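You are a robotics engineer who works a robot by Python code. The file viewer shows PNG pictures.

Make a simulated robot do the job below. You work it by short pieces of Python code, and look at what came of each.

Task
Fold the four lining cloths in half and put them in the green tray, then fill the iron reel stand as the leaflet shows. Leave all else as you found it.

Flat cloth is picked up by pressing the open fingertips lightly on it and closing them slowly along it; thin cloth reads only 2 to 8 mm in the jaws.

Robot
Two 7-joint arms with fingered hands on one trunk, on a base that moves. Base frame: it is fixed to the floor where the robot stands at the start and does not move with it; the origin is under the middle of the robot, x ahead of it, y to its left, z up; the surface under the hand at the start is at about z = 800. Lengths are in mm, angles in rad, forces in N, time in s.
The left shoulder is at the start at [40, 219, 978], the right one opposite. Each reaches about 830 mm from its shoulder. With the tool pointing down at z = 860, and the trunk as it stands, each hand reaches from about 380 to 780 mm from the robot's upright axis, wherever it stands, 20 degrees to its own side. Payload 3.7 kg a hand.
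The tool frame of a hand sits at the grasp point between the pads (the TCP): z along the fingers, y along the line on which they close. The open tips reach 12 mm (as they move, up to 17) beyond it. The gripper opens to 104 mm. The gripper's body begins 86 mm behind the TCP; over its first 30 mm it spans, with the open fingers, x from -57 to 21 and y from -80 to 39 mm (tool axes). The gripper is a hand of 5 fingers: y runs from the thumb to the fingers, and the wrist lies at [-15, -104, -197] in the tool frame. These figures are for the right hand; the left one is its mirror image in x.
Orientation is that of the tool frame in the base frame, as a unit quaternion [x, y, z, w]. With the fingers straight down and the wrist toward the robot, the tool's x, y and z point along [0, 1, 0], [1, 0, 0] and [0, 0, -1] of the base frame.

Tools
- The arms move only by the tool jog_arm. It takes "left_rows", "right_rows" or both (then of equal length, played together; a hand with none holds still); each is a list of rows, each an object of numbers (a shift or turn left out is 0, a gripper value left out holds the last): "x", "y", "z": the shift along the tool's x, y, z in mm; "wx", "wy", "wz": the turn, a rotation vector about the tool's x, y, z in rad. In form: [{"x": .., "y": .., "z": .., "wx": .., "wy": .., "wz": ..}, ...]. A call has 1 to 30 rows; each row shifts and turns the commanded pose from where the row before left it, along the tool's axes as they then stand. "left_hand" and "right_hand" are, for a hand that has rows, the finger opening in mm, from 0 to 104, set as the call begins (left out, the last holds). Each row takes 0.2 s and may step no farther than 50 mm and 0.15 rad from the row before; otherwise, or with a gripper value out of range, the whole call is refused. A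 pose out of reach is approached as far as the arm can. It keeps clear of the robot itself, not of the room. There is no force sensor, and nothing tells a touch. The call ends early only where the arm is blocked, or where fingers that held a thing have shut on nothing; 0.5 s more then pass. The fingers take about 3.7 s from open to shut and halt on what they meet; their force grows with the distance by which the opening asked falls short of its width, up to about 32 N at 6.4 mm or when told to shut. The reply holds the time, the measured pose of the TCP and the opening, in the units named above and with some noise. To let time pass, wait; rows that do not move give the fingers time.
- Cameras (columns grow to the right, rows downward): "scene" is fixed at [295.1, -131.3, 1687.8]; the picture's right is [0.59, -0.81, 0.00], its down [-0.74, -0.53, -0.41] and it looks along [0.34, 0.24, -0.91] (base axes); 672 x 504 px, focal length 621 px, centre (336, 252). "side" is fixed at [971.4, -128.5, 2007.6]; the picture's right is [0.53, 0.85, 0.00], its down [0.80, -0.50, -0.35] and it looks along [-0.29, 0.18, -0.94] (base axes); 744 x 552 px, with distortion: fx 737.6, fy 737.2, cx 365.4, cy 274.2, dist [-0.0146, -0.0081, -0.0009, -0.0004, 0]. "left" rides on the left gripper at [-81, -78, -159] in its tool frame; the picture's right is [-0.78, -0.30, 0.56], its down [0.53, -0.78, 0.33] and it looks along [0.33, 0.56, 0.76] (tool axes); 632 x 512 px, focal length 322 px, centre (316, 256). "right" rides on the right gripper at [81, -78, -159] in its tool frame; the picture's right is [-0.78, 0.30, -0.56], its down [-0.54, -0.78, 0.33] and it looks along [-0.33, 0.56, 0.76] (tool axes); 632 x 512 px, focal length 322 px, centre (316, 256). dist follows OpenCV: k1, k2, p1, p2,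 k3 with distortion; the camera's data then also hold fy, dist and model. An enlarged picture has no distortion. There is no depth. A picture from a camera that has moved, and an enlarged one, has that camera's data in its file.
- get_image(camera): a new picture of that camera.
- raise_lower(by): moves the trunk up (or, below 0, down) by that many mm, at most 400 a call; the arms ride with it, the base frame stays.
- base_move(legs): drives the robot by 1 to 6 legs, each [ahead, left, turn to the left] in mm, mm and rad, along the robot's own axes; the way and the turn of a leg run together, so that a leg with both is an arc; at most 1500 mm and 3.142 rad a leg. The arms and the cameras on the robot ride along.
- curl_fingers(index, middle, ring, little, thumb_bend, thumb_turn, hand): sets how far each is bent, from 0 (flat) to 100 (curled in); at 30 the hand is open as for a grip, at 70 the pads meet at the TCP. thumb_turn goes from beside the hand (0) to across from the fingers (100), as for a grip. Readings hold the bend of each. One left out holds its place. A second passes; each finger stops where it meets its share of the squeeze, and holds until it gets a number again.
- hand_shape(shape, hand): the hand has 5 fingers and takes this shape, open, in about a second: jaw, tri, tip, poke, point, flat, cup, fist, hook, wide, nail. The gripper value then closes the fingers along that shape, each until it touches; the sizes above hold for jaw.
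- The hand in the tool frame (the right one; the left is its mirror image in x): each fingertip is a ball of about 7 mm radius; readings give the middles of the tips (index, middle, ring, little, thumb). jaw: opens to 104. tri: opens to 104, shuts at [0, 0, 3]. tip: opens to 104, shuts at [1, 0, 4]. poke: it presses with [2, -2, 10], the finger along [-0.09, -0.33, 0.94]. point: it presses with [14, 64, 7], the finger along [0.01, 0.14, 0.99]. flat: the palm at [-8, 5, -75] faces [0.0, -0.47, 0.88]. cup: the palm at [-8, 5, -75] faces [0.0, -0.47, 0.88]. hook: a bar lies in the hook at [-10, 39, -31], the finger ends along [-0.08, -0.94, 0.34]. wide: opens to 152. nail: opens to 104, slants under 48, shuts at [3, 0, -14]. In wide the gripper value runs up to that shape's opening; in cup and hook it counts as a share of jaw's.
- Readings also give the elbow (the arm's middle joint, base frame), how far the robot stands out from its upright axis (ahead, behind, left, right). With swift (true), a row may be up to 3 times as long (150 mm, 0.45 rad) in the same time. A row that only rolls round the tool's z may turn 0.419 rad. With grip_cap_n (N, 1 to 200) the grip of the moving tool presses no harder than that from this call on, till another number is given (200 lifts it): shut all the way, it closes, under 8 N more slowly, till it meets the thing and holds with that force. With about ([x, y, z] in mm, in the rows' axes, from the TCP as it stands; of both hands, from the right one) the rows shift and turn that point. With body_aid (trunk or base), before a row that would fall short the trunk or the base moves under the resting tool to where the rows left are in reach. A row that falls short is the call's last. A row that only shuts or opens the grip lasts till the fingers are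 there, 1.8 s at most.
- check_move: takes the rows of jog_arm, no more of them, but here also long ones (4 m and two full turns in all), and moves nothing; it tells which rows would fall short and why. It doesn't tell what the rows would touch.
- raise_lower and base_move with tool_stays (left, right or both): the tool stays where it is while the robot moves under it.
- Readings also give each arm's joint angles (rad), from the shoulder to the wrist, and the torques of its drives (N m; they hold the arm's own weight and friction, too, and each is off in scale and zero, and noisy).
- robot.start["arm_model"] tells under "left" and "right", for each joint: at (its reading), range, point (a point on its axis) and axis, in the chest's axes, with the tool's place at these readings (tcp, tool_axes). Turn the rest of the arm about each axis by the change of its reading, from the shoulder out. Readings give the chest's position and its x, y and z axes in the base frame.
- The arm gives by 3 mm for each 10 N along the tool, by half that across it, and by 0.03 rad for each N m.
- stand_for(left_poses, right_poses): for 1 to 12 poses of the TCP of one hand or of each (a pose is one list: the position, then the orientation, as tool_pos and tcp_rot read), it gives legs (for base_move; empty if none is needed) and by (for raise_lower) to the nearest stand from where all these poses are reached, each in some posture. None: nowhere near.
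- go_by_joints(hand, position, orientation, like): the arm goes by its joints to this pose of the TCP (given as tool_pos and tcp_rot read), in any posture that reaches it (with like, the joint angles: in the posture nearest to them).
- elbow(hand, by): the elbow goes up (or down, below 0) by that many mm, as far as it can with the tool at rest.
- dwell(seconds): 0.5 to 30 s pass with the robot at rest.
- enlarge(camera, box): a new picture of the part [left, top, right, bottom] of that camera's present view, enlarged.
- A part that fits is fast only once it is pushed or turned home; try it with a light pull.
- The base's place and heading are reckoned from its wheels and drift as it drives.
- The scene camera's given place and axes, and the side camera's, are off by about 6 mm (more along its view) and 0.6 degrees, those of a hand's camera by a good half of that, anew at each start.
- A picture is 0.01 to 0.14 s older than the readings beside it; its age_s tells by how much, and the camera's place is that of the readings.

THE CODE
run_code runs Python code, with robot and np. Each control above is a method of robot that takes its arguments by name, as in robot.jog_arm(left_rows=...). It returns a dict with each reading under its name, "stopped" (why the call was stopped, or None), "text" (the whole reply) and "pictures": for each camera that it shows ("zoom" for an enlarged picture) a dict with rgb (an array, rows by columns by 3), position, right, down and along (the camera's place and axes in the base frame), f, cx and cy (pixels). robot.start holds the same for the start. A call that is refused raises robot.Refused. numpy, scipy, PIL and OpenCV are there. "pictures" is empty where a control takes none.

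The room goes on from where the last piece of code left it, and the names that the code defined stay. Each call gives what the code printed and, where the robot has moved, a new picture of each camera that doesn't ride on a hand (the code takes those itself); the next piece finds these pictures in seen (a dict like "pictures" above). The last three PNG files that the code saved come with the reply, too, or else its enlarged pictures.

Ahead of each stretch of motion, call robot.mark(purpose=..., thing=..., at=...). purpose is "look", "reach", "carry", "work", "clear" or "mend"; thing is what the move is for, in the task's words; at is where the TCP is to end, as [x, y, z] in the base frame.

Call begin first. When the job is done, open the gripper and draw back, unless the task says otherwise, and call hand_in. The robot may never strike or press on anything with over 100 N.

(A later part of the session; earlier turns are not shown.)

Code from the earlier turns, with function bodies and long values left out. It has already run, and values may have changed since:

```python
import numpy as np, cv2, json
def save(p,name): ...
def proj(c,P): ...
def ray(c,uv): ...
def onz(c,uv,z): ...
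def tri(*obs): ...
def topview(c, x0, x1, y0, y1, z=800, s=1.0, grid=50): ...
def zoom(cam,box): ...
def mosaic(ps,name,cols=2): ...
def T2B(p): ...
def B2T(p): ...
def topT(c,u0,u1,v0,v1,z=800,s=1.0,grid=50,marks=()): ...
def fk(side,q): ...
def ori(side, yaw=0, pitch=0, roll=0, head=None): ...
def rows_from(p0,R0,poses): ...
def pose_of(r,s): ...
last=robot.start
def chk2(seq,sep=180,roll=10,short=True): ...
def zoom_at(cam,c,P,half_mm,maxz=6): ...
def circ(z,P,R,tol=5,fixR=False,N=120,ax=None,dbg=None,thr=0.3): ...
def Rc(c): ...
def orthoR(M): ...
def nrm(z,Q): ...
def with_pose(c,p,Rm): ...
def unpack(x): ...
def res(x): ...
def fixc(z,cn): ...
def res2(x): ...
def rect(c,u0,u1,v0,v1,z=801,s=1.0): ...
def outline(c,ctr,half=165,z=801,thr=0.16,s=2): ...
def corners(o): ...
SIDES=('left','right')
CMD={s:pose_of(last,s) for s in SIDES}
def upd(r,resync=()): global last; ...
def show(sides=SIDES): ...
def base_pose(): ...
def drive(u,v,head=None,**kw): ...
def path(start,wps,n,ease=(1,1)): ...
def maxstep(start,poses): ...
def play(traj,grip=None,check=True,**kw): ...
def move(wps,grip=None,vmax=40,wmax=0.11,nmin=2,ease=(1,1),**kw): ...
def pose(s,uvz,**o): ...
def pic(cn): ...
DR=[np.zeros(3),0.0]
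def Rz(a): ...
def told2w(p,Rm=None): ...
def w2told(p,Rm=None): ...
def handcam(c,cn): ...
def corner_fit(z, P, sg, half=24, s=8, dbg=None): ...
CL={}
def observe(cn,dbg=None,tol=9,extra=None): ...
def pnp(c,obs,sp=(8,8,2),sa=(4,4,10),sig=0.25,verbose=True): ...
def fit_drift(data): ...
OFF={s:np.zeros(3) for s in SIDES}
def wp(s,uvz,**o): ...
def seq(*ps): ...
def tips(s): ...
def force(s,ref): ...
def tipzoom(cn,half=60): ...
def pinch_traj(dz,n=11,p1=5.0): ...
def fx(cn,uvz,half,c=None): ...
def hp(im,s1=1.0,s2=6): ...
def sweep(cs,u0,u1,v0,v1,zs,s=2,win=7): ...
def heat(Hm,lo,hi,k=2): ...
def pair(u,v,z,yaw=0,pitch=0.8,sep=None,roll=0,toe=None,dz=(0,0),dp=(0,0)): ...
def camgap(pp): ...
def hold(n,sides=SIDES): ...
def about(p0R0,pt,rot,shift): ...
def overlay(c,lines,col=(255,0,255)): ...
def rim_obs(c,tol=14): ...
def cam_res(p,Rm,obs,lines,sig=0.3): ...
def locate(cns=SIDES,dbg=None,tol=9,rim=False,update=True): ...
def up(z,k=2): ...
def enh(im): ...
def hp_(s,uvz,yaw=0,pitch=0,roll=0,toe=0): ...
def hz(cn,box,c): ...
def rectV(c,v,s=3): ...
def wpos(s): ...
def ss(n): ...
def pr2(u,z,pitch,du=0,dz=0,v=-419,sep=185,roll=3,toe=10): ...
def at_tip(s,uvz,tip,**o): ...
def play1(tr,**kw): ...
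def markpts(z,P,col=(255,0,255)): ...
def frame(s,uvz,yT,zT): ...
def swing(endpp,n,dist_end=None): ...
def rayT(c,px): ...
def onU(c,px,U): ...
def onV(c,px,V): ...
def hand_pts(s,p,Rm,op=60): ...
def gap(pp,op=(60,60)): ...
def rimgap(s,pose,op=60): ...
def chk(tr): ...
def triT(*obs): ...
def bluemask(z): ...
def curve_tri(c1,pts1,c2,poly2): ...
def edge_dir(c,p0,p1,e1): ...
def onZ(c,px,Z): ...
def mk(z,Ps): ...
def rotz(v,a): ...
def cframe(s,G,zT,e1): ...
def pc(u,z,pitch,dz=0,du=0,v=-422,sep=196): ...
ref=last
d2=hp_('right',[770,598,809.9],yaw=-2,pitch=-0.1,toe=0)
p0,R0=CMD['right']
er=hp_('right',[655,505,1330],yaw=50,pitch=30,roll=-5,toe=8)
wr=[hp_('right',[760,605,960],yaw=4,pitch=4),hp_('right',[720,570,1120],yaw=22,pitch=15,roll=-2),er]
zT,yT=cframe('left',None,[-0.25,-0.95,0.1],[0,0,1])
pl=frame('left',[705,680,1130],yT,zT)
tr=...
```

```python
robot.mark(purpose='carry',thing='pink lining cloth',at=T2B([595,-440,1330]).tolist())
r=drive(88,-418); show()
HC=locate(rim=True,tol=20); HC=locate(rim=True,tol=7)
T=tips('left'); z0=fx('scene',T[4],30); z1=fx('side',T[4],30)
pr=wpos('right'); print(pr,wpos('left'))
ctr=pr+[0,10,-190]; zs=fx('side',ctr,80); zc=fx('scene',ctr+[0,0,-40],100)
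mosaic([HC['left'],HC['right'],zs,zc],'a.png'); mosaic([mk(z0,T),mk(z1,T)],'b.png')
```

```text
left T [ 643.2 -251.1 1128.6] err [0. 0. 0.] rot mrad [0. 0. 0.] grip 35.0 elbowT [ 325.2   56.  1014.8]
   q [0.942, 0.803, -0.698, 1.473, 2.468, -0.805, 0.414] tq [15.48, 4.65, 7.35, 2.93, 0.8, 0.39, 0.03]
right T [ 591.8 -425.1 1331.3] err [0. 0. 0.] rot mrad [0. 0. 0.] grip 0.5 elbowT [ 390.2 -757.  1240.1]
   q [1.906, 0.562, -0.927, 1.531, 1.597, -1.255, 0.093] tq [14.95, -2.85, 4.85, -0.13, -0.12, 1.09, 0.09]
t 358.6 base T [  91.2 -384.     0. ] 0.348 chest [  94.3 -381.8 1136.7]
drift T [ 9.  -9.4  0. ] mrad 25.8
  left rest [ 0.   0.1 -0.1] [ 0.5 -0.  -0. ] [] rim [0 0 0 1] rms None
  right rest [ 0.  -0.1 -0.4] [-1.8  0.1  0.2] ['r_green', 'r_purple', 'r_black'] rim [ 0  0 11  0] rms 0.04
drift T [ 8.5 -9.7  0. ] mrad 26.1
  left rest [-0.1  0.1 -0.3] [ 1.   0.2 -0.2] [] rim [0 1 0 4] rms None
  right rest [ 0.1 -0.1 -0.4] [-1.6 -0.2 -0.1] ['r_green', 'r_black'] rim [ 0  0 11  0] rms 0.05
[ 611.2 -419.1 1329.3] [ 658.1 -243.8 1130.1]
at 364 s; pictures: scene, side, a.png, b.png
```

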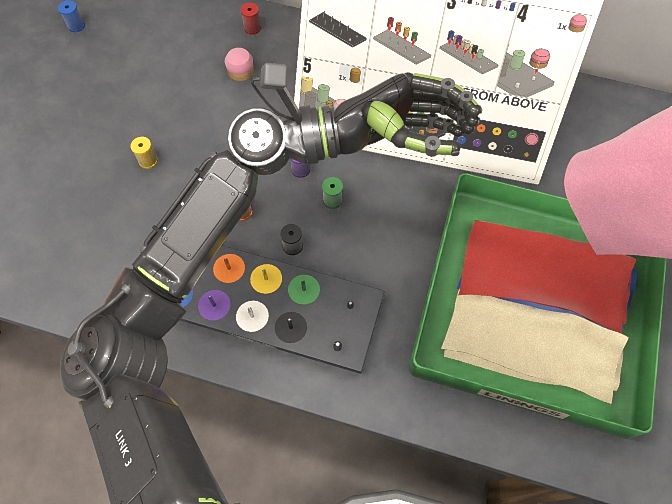

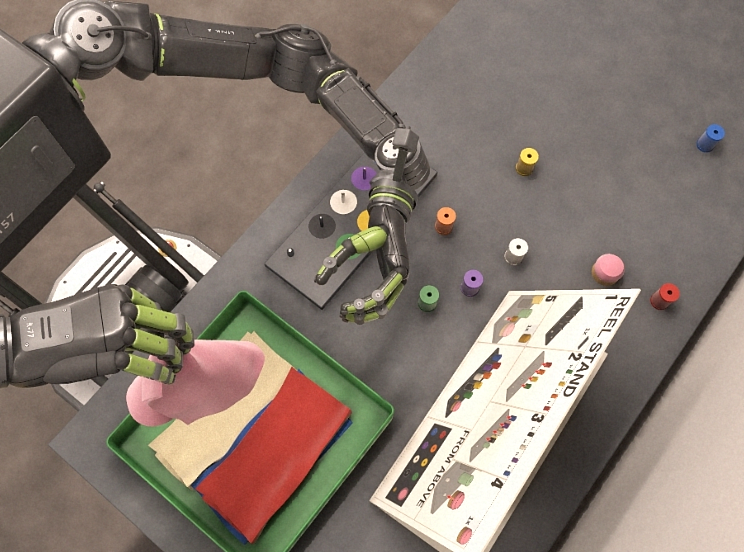

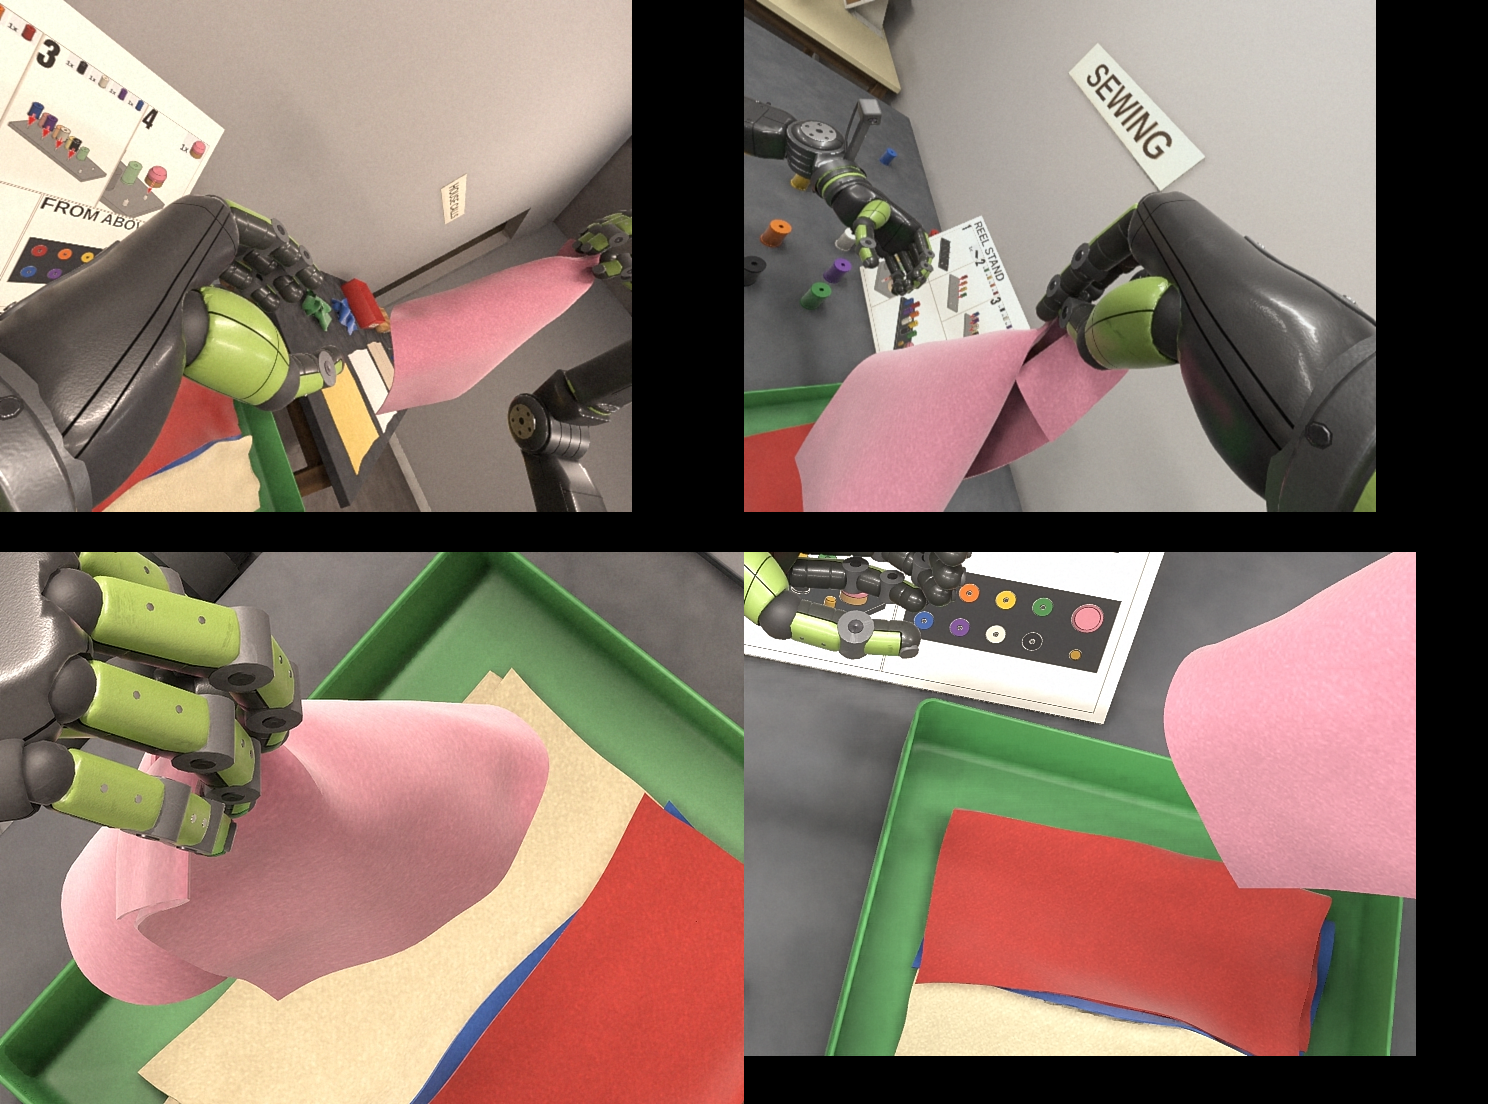

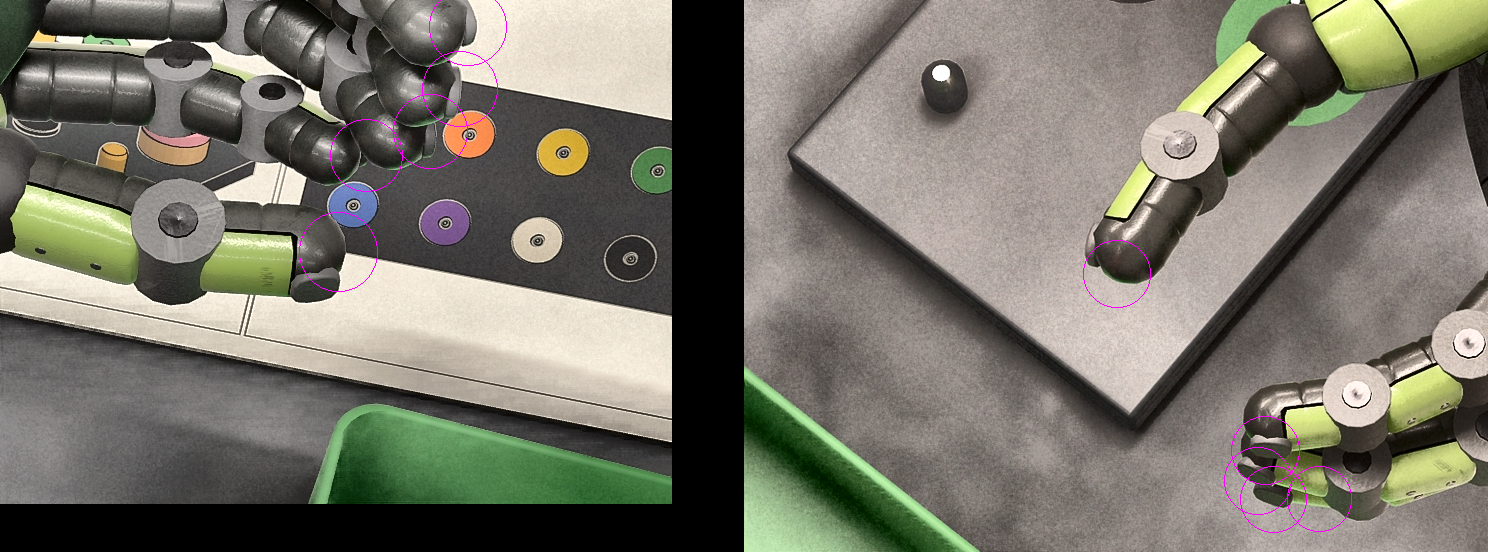

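```python
th,e=triT((z0,(307,245)),(z1,(382,250))); d=th-T[4]; print(th,e,d)
DR[0]=DR[0]+T2B([d[0],d[1],0])*0.85
cl=handcam(pic('left'),'left'); cr=handcam(pic('right'),'right')
zl=hz('left',[350,290,510,425],cl); zr=hz('right',[20,330,240,512],cr)
c0,e=triT((cl,(378,413)),(zc,(495,335))); print(c0,e); zc=fx('scene',c0+[0,15,30],50)
mosaic([enh(np.asarray(z['rgb'])) for z in (zl,zr,zc)],'a.png')
```

```text
[ 630.4 -234.9 1131.7] [0.4, 0.4] [-1.5  5.3  1.6]
[ 576.1 -410.6 1082.7] [0.2, 0.2]
at 364 s; pictures: a.png
```

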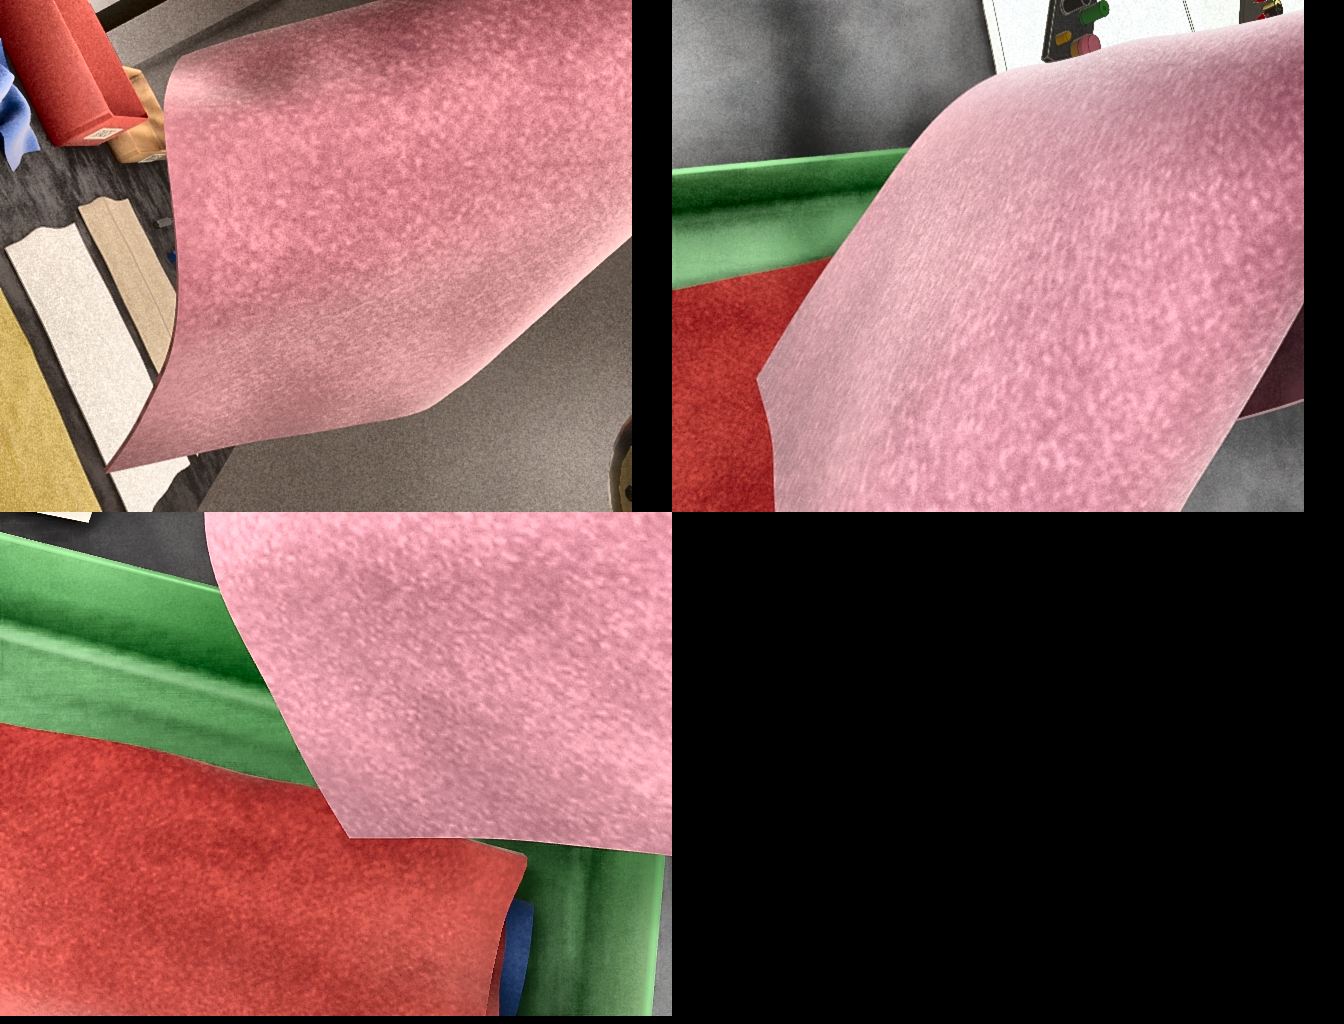

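```python
Cc,e=triT((zl,(106,471)),(zc,(350,326)),(zr,(85,378))); print(Cc,e)
ea=[(350,326),(320,280),(290,218),(260,155),(225,90),(210,45),(205,0)]
E1=curve_tri(zl,[(125,440),(145,405),(165,365),(176,320),(178,270)],zc,ea)
eb=[(350,326),(450,326),(520,328),(600,336),(672,343)]
E2=curve_tri(zl,[(150,463),(200,453),(260,442),(330,430)],zc,eb)
E2r=curve_tri(zr,[(96,410),(102,450),(103,500)],zc,eb)
```

```text
[ 576.1 -408.6 1080.9] [1.3, 2.6, 2.4]
(125, 440) [315. 270.] [ 582.9 -398.4 1091.2] [0.0, 0.0]
(145, 405) [285. 208.] [ 589.7 -386.  1103.5] [0.0, 0.0]
(165, 365) [254. 143.] [ 597.1 -373.4 1115.7] [0.0, 0.0]
(176, 320) [221.  77.] [ 605.7 -361.2 1125.6] [0.0, 0.0]
(178, 270) [207.  19.] [ 615.4 -354.3 1132.7] [0.0, 0.0]
(150, 463) [381. 326.] [ 573.5 -415.6 1089.7] [0.0, 0.0]
(200, 453) [432. 326.] [ 570.1 -422.9 1101.6] [0.0, 0.0]
(260, 442) [497. 327.] [ 565.7 -432.  1115.9] [0.0, 0.0]
(330, 430) [587. 335.] [ 560.  -444.9 1132.5] [0.0, 0.0]
(96, 410) [350. 326.] [ 580.8 -413.6 1073.5] [0.2, 0.2]
(102, 450) [460. 326.] [ 571.2 -428.7 1102.7] [0.0, 0.0]
(103, 500) [575. 334.] [ 560.9 -443.3 1130.1] [0.0, 0.0]
at 364 s; pictures: none, as the robot has not moved
```

```python
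Cc=np.array([577,-410,1080.]); e1=np.array([0.39,0.68,0.62]); e2=np.array([-0.28,-0.55,0.79])
Gp=Cc+27*e1+18*e2
zT,yT=cframe('left',Gp,[-0.37,-0.69,0.62],e1); print(Gp,zT,yT)
gl=frame('left',Gp,yT,zT); pl=frame('left',Gp+np.array([0.47,0.88,0])*62+[0,0,-12],yT,zT)
print(hand_pts('left',*pl)[0][-3],hand_pts('left',*gl)[0][-3])
robot.mark(purpose='reach',thing='corner of the pink lining cloth',at=gl[0].tolist())
r=move({'left':[pl,gl]},vmax=18,wmax=0.11); show(['left'])
cl=handcam(pic('left'),'left')
mosaic([cl,hz('left',[230,230,420,410],cl),fx('scene',Gp,45),fx('side',Gp,45)],'a.png')
```

```text
[ 582.5 -401.5 1111. ] [-0.4 -0.7  0.6] [ 0.9 -0.5 -0. ]
[ 589.  -168.5  966.8] [ 559.8 -223.   978.8]
left T [ 564.6 -411.6 1109.3] err [-0.1 -0.3 -0.2] rot mrad [ 3.6  3.6 -0.2] grip 35.0 elbowT [304.6 -92.4 881. ]
   q [0.539, 0.255, -0.515, 1.634, 2.382, -0.695, 0.497] tq [12.93, 0.19, 4.55, 5.72, 0.69, -0.06, 0.08]
t 368.5 base T [  91.3 -384.1    0. ] 0.348 chest [  94.5 -383.9 1137.2]
at 369 s; pictures: scene, side, a.png
```

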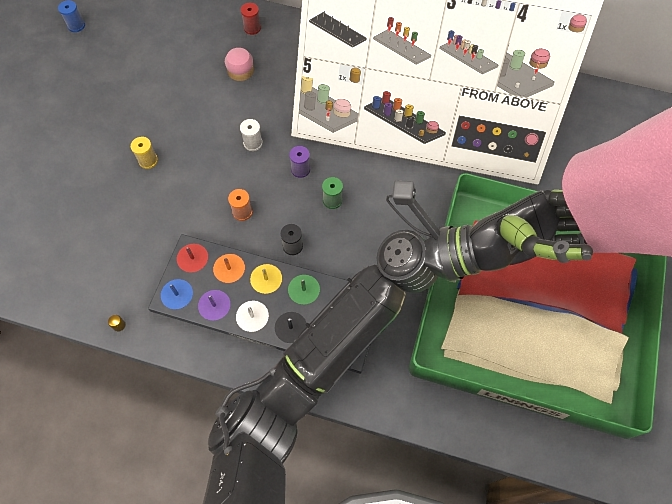

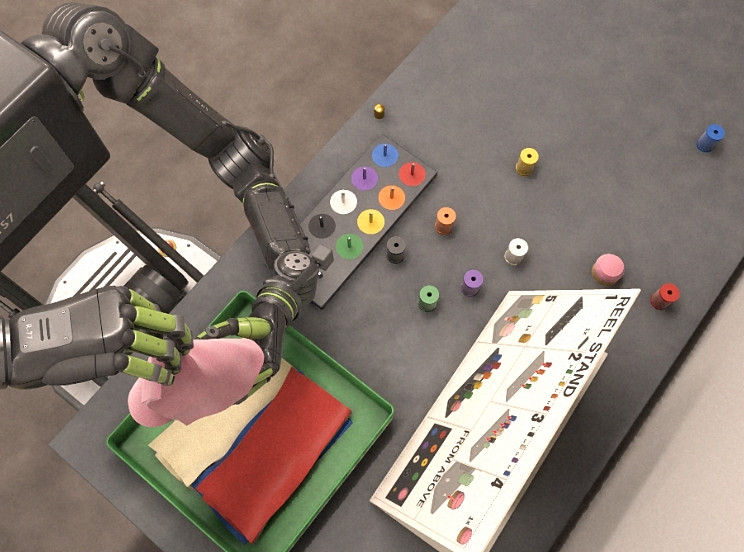

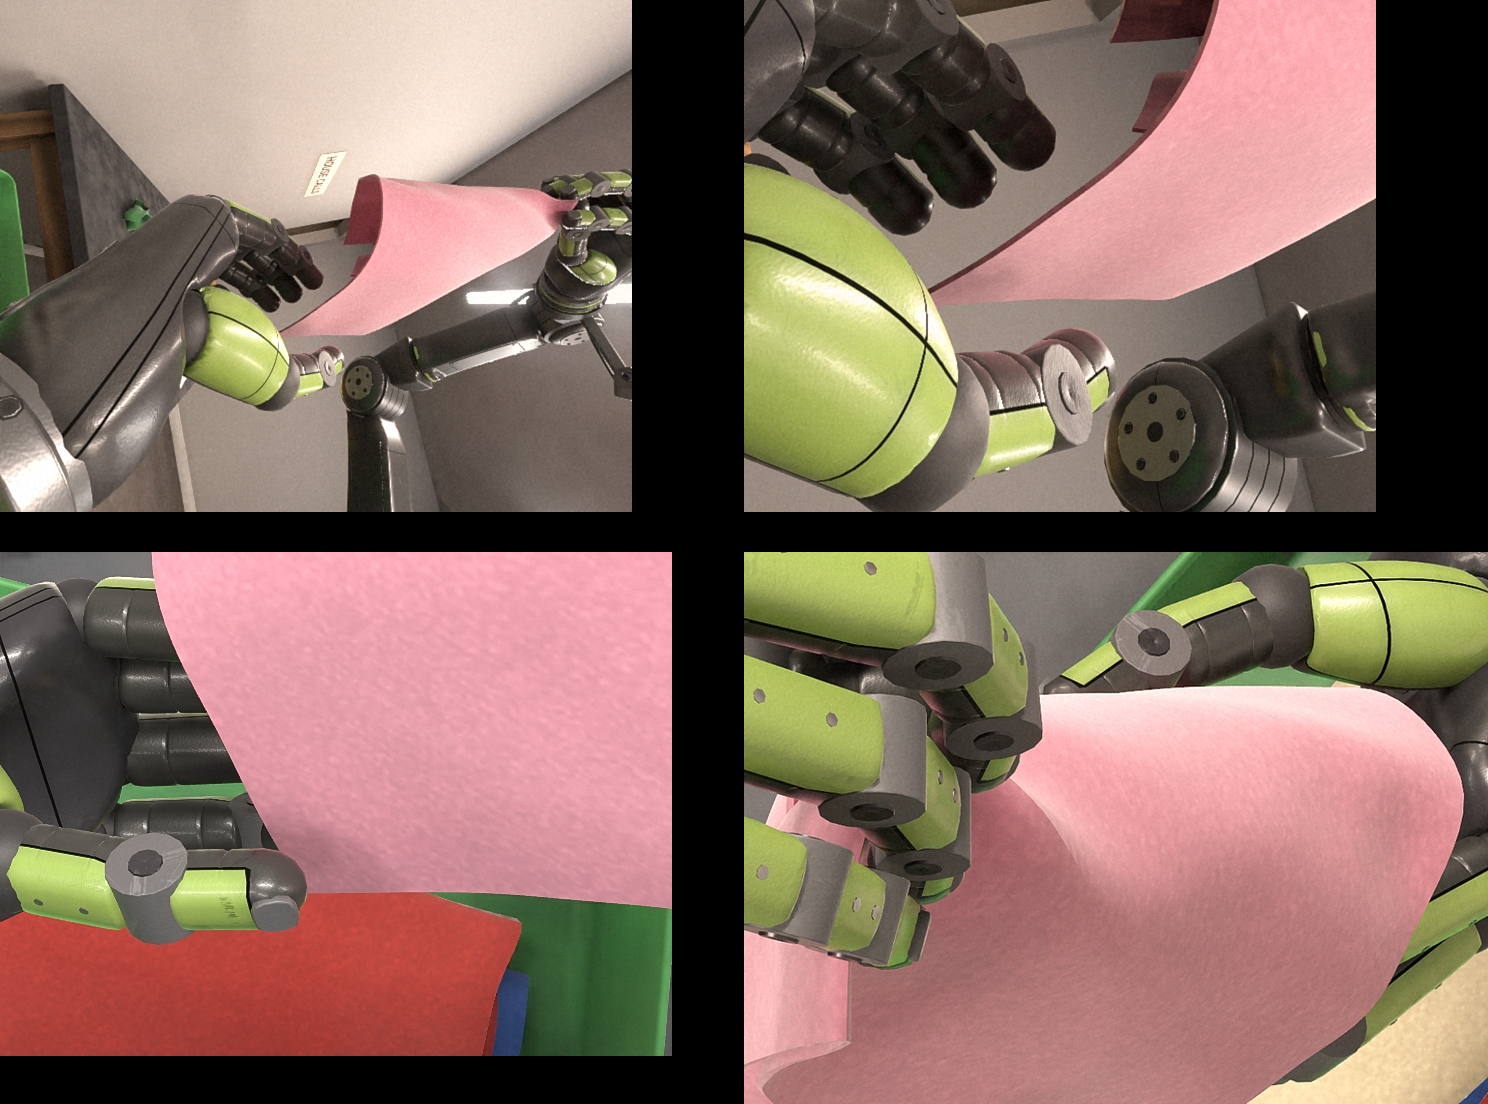

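```python
r=play({'left':[CMD['left']]*7},grip=0,grip_cap_n=8)
cl=handcam(pic('left'),'left'); a=hz('left',[230,230,420,410],cl)
eL=hp_('left',[620,-345,1235],yaw=-98,pitch=35,roll=-10,toe=8)
mL=frame('left',[615,-350,1150],[0.72,-0.38,0.58],[-0.2,-0.93,-0.3])
eR=hp_('right',[635,-535,1185],yaw=38,pitch=22,roll=28,toe=8); mR=hp_('right',[620,-495,1280],yaw=46,pitch=28,roll=3,toe=8)
trA={'left':path(CMD['left'],[mL,eL],24),'right':path(CMD['right'],[mR,eR],24)}
print([maxstep(CMD[s],trA[s]) for s in SIDES],min(gap({s:trA[s][i] for s in SIDES},(0,0)) for i in range(24)))
print([round(np.linalg.norm(trA['left'][i][0]-trA['right'][i][0])) for i in range(24)])
robot.mark(purpose='work',thing='hang the pink lining cloth from its corner',at=eL[0].tolist())
r=play(trA); show()
mosaic([a,pic('left'),pic('right')],'a.png')
```

```text
[(np.float64(9.47773421918917), np.float64(0.14002129835452087)), (np.float64(11.941944982078505), np.float64(0.04294707559929288))] 151.01759878852718
[223, 221, 219, 216, 212, 210, 208, 206, 204, 202, 199, 196, 192, 189, 187, 185, 185, 185, 187, 189, 191, 194, 196, 196]
left T [ 603.6 -356.4 1233.6] err [-0.  -0.6  0.1] rot mrad [-0.6  3.7 -1.9] grip 0.0 elbowT [ 436.7  -78.8 1133.1]
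   q [1.496, 0.3, -0.531, 1.133, 1.977, -1.573, -0.916] tq [18.31, 0.82, 5.32, 2.38, 0.79, 0.9, 0.11]
right T [ 613.1 -546.6 1187. ] err [-0.6 -0.5  0. ] rot mrad [-1.9  1.4 -2.2] grip 0.5 elbowT [ 347.6 -836.3 1121.9]
   q [1.422, 0.874, -0.777, 1.515, 1.988, -1.211, -0.068] tq [15.02, -0.22, 5.36, 1.26, 0.5, 1.0, 0.06]
t 378.1 base T [  91.3 -384.1    0. ] 0.348 chest [  94.9 -384.2 1138.3]
at 379 s; pictures: scene, side, a.png
```

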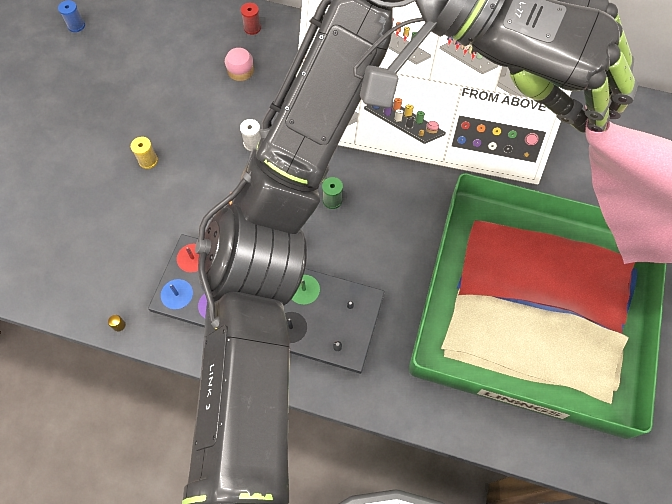

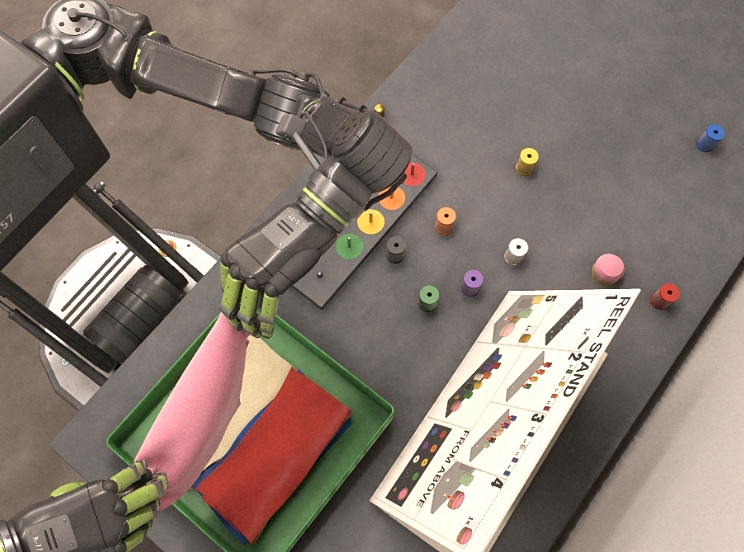

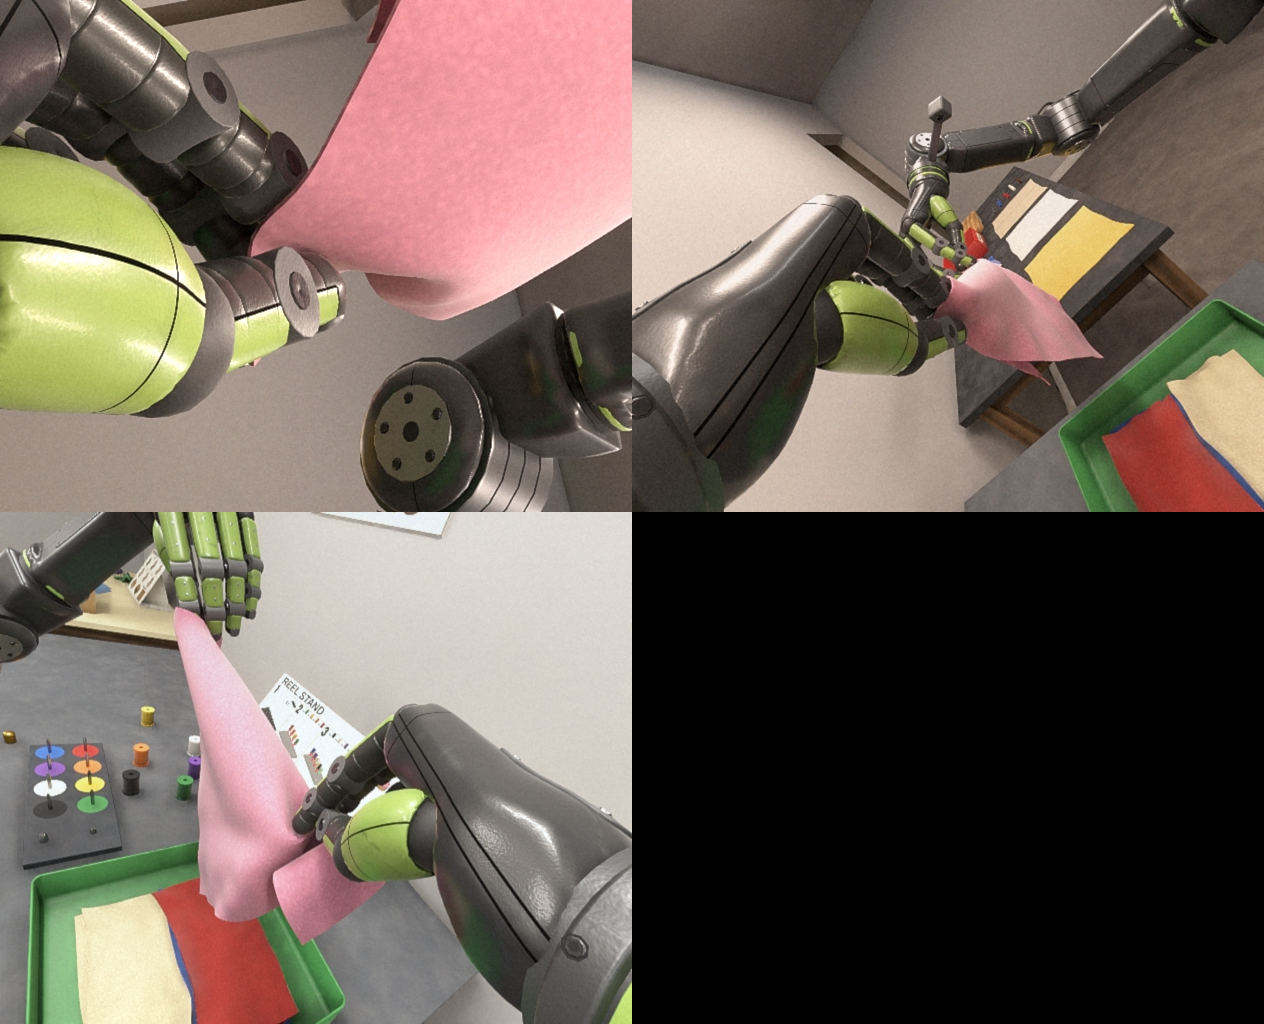

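```python
sbR=frame('right',[660,-515,1070],[0.93,0.37,0],[-0.37,0.93,-0.05])
tr={'right':[CMD['right']]*3+path(CMD['right'],[hp_('right',[645,-558,1145],yaw=32,pitch=15,roll=50,toe=5),sbR],14)}
print(maxstep(CMD['right'],tr['right']))
robot.mark(purpose='reach',thing='second corner of the pink lining cloth',at=sbR[0].tolist())
r=play(tr,grip=36); show(['right'])
cr=handcam(pic('right'),'right')
ctr=wpos('left')+[0,-20,-180]
mosaic([pic('left'),cr,fx('side',ctr,70),fx('scene',ctr,110)],'a.png')
```

```text
(np.float64(13.549338253061864), np.float64(0.10487811958530911))
right T [ 639.1 -527.1 1072.3] err [-0.1 -0.4  0.3] rot mrad [-0.1 -0.   3.6] grip 37.0 elbowT [ 328.2 -822.2 1017. ]
   q [0.951, 0.812, -0.754, 1.354, 2.461, -0.986, 0.251] tq [14.64, 3.84, 6.41, 3.72, 1.11, 0.48, 0.01]
t 383.7 base T [  91.3 -384.1    0. ] 0.348 chest [  95.  -384.2 1136.9]
at 386 s; pictures: scene, side, a.png
```

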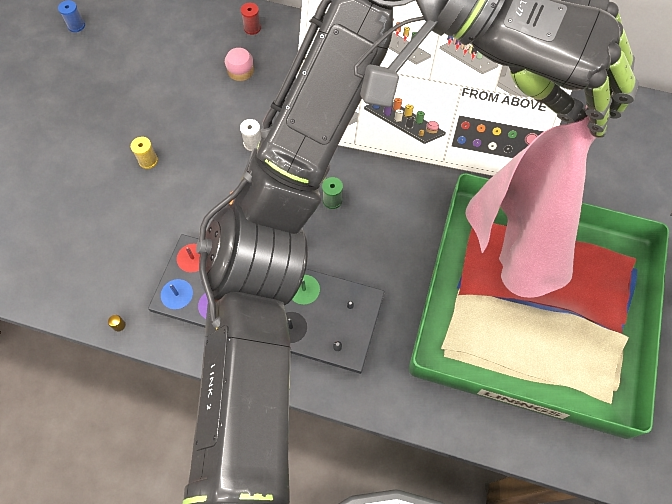

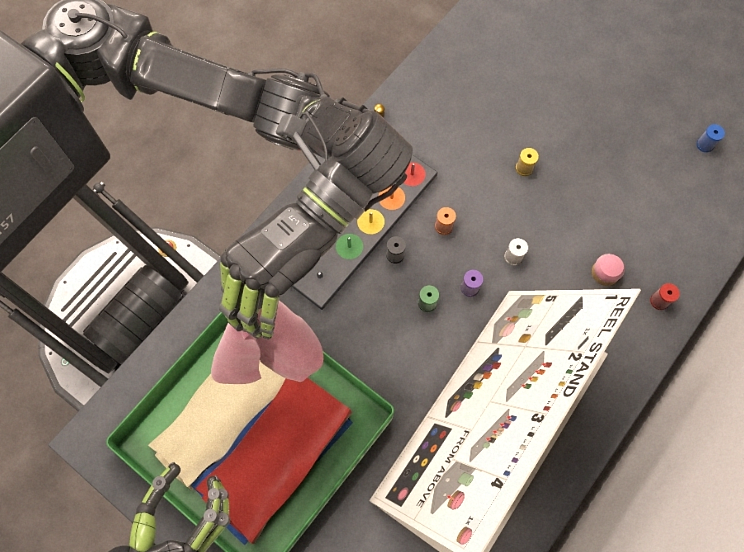

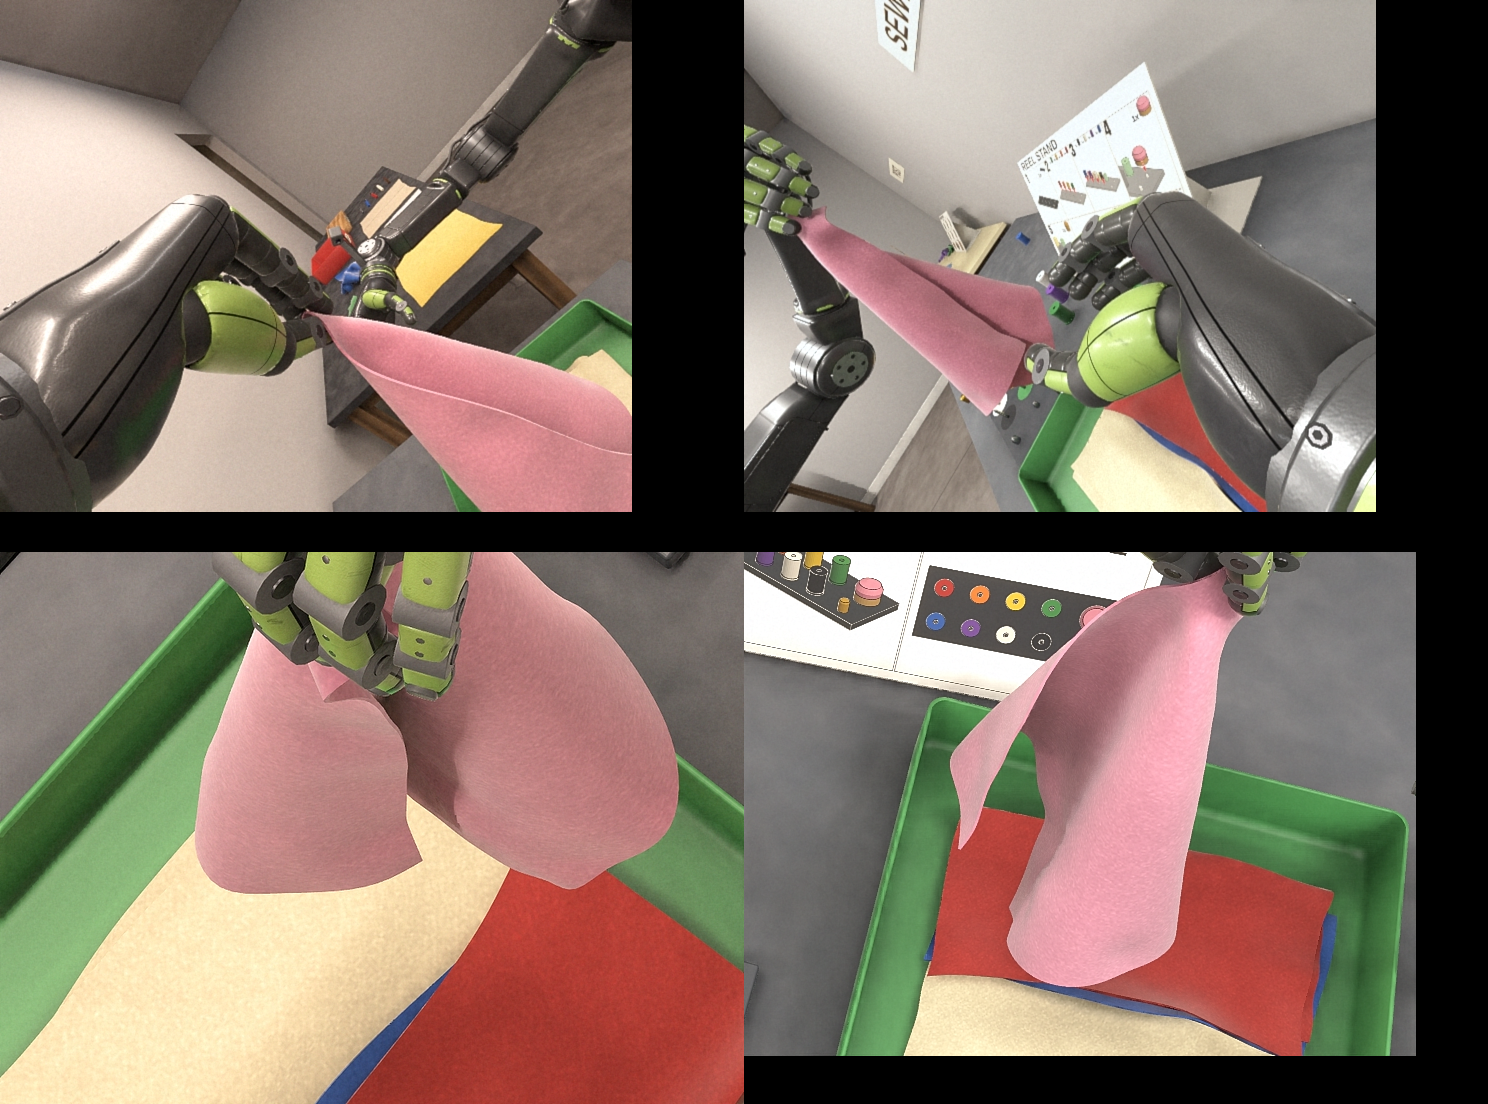

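```python
cl=handcam(pic('left'),'left'); pl_=wpos('left')
mosaic([enh(np.asarray(z['rgb'])) for z in (hz('right',[30,180,140,270],cr),hz('left',[270,280,400,390],cl),fx('side',pl_+[0,0,-15],28),fx('scene',pl_+[0,0,-15],45))],'a.png')
```

```text
at 392 s; pictures: a.png
```

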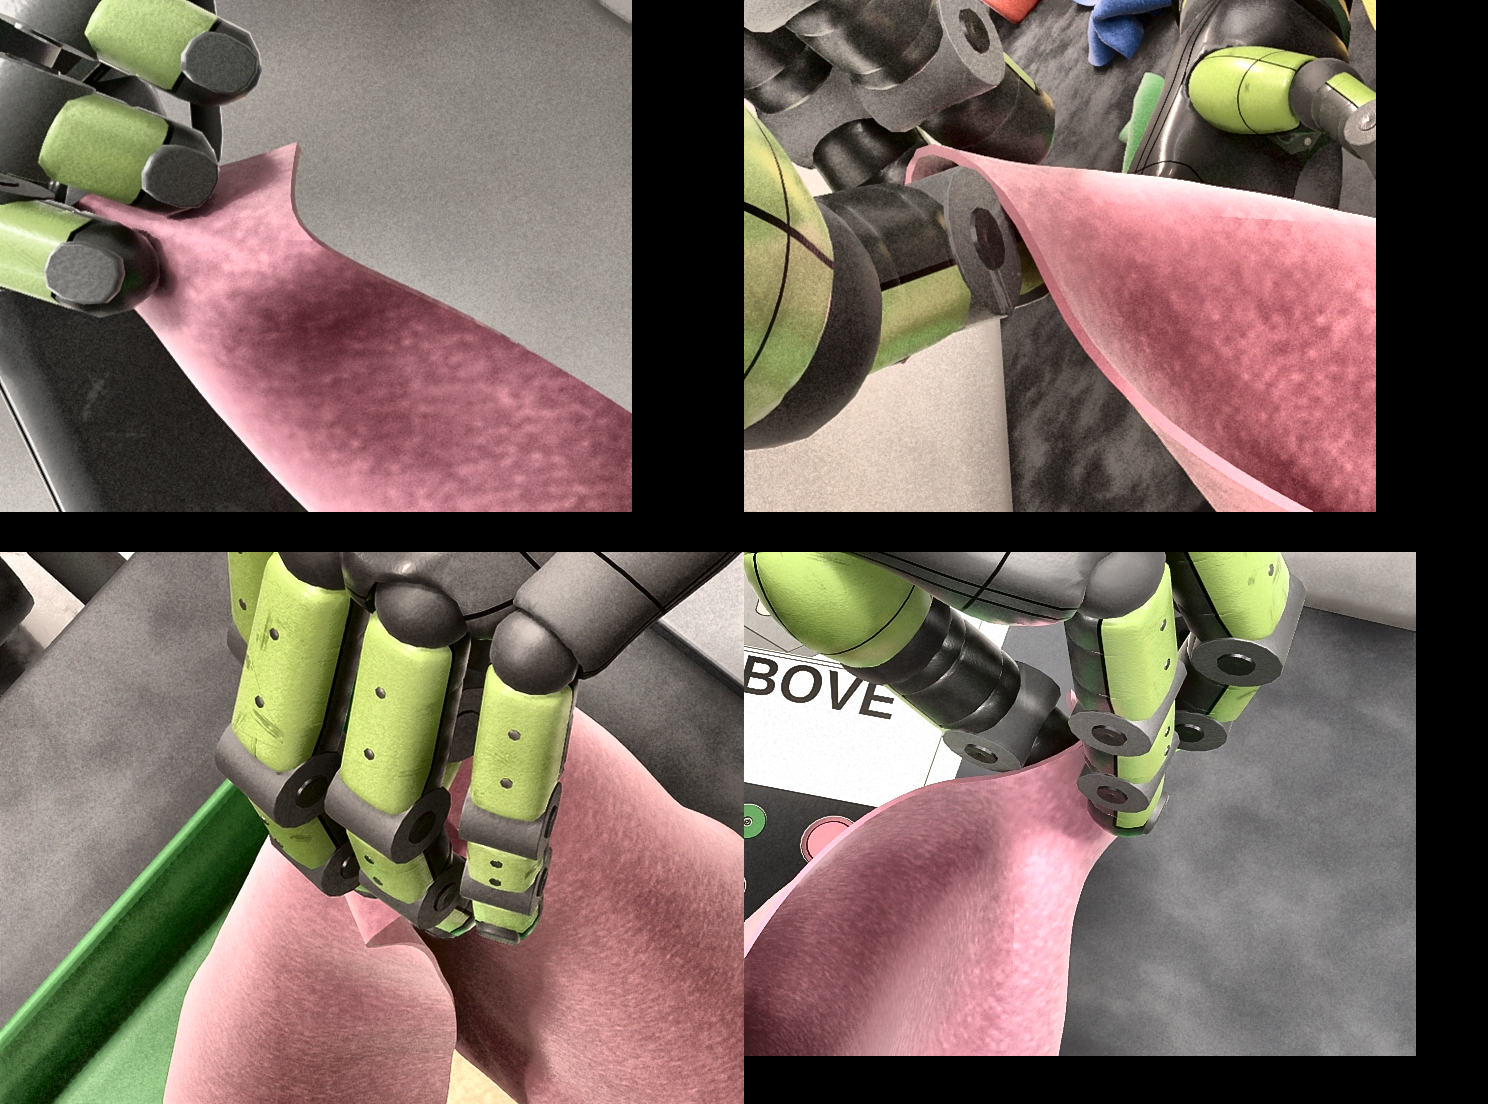

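```python
zc=fx('scene',ctr,110)
Qc=onZ(zc,(217,297),1028); print(Qc,onZ(zc,(207,208),1010),np.linalg.norm(Qc-pl_))
dy=105; pos=np.array([668,-385,1240.])
R0w=told2w(*CMD['left'])[1]; eL=w2told(T2B(pos-OFF['left']),Rz(np.radians(dy))@R0w)
c=pos+rotz(Qc-pl_,dy); print(c)
zT,yT=cframe('right',c,[-0.3,0.95,-0.1],[0,0,1]); pR=frame('right',[c[0]+22,-530,1065],yT,zT)
tr={'left':path(CMD['left'],[eL],26),'right':path(CMD['right'],[pR],26)}
robot.mark(purpose='reach',thing='second corner of the pink lining cloth',at=pR[0].tolist())
r=play(tr); show()
cr=handcam(pic('right'),'right'); ctr=c+[0,10,20]
zr=hz('right',[130,230,380,440],cr); zc=fx('scene',ctr,70); zs=fx('side',ctr,60)
mosaic([cr['rgb']]+[enh(np.asarray(z['rgb'])) for z in (zr,zc,zs)],'a.png')
```

```text
[ 583.4 -285.9 1028. ] [ 644.4 -271.8 1010. ] 218.34380337677317
[ 620.4 -435.6 1033. ]
left T [ 650.8 -398.1 1238.5] err [ 0.2 -1.1  0. ] rot mrad [ 0.8  2.8 -0.4] grip 0.0 elbowT [ 428.8 -146.  1244.9]
   q [1.897, 0.113, -1.264, 1.566, 0.606, -1.801, 1.061] tq [15.56, 1.48, 7.13, -1.05, -1.1, 0.37, 0.12]
right T [ 620.6 -542.1 1067.2] err [-0.7 -0.8  0.2] rot mrad [0.2 1.6 2.9] grip 37.0 elbowT [ 297.4 -849.5 1024. ]
   q [0.894, 0.937, -0.757, 1.513, 2.457, -0.867, 0.274] tq [13.81, 3.37, 6.37, 2.86, 0.95, 0.33, -0.02]
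t 397.3 base T [  91.3 -384.1    0. ] 0.348 chest [  94.4 -385.4 1136.9]
at 398 s; pictures: scene, side, a.png
```

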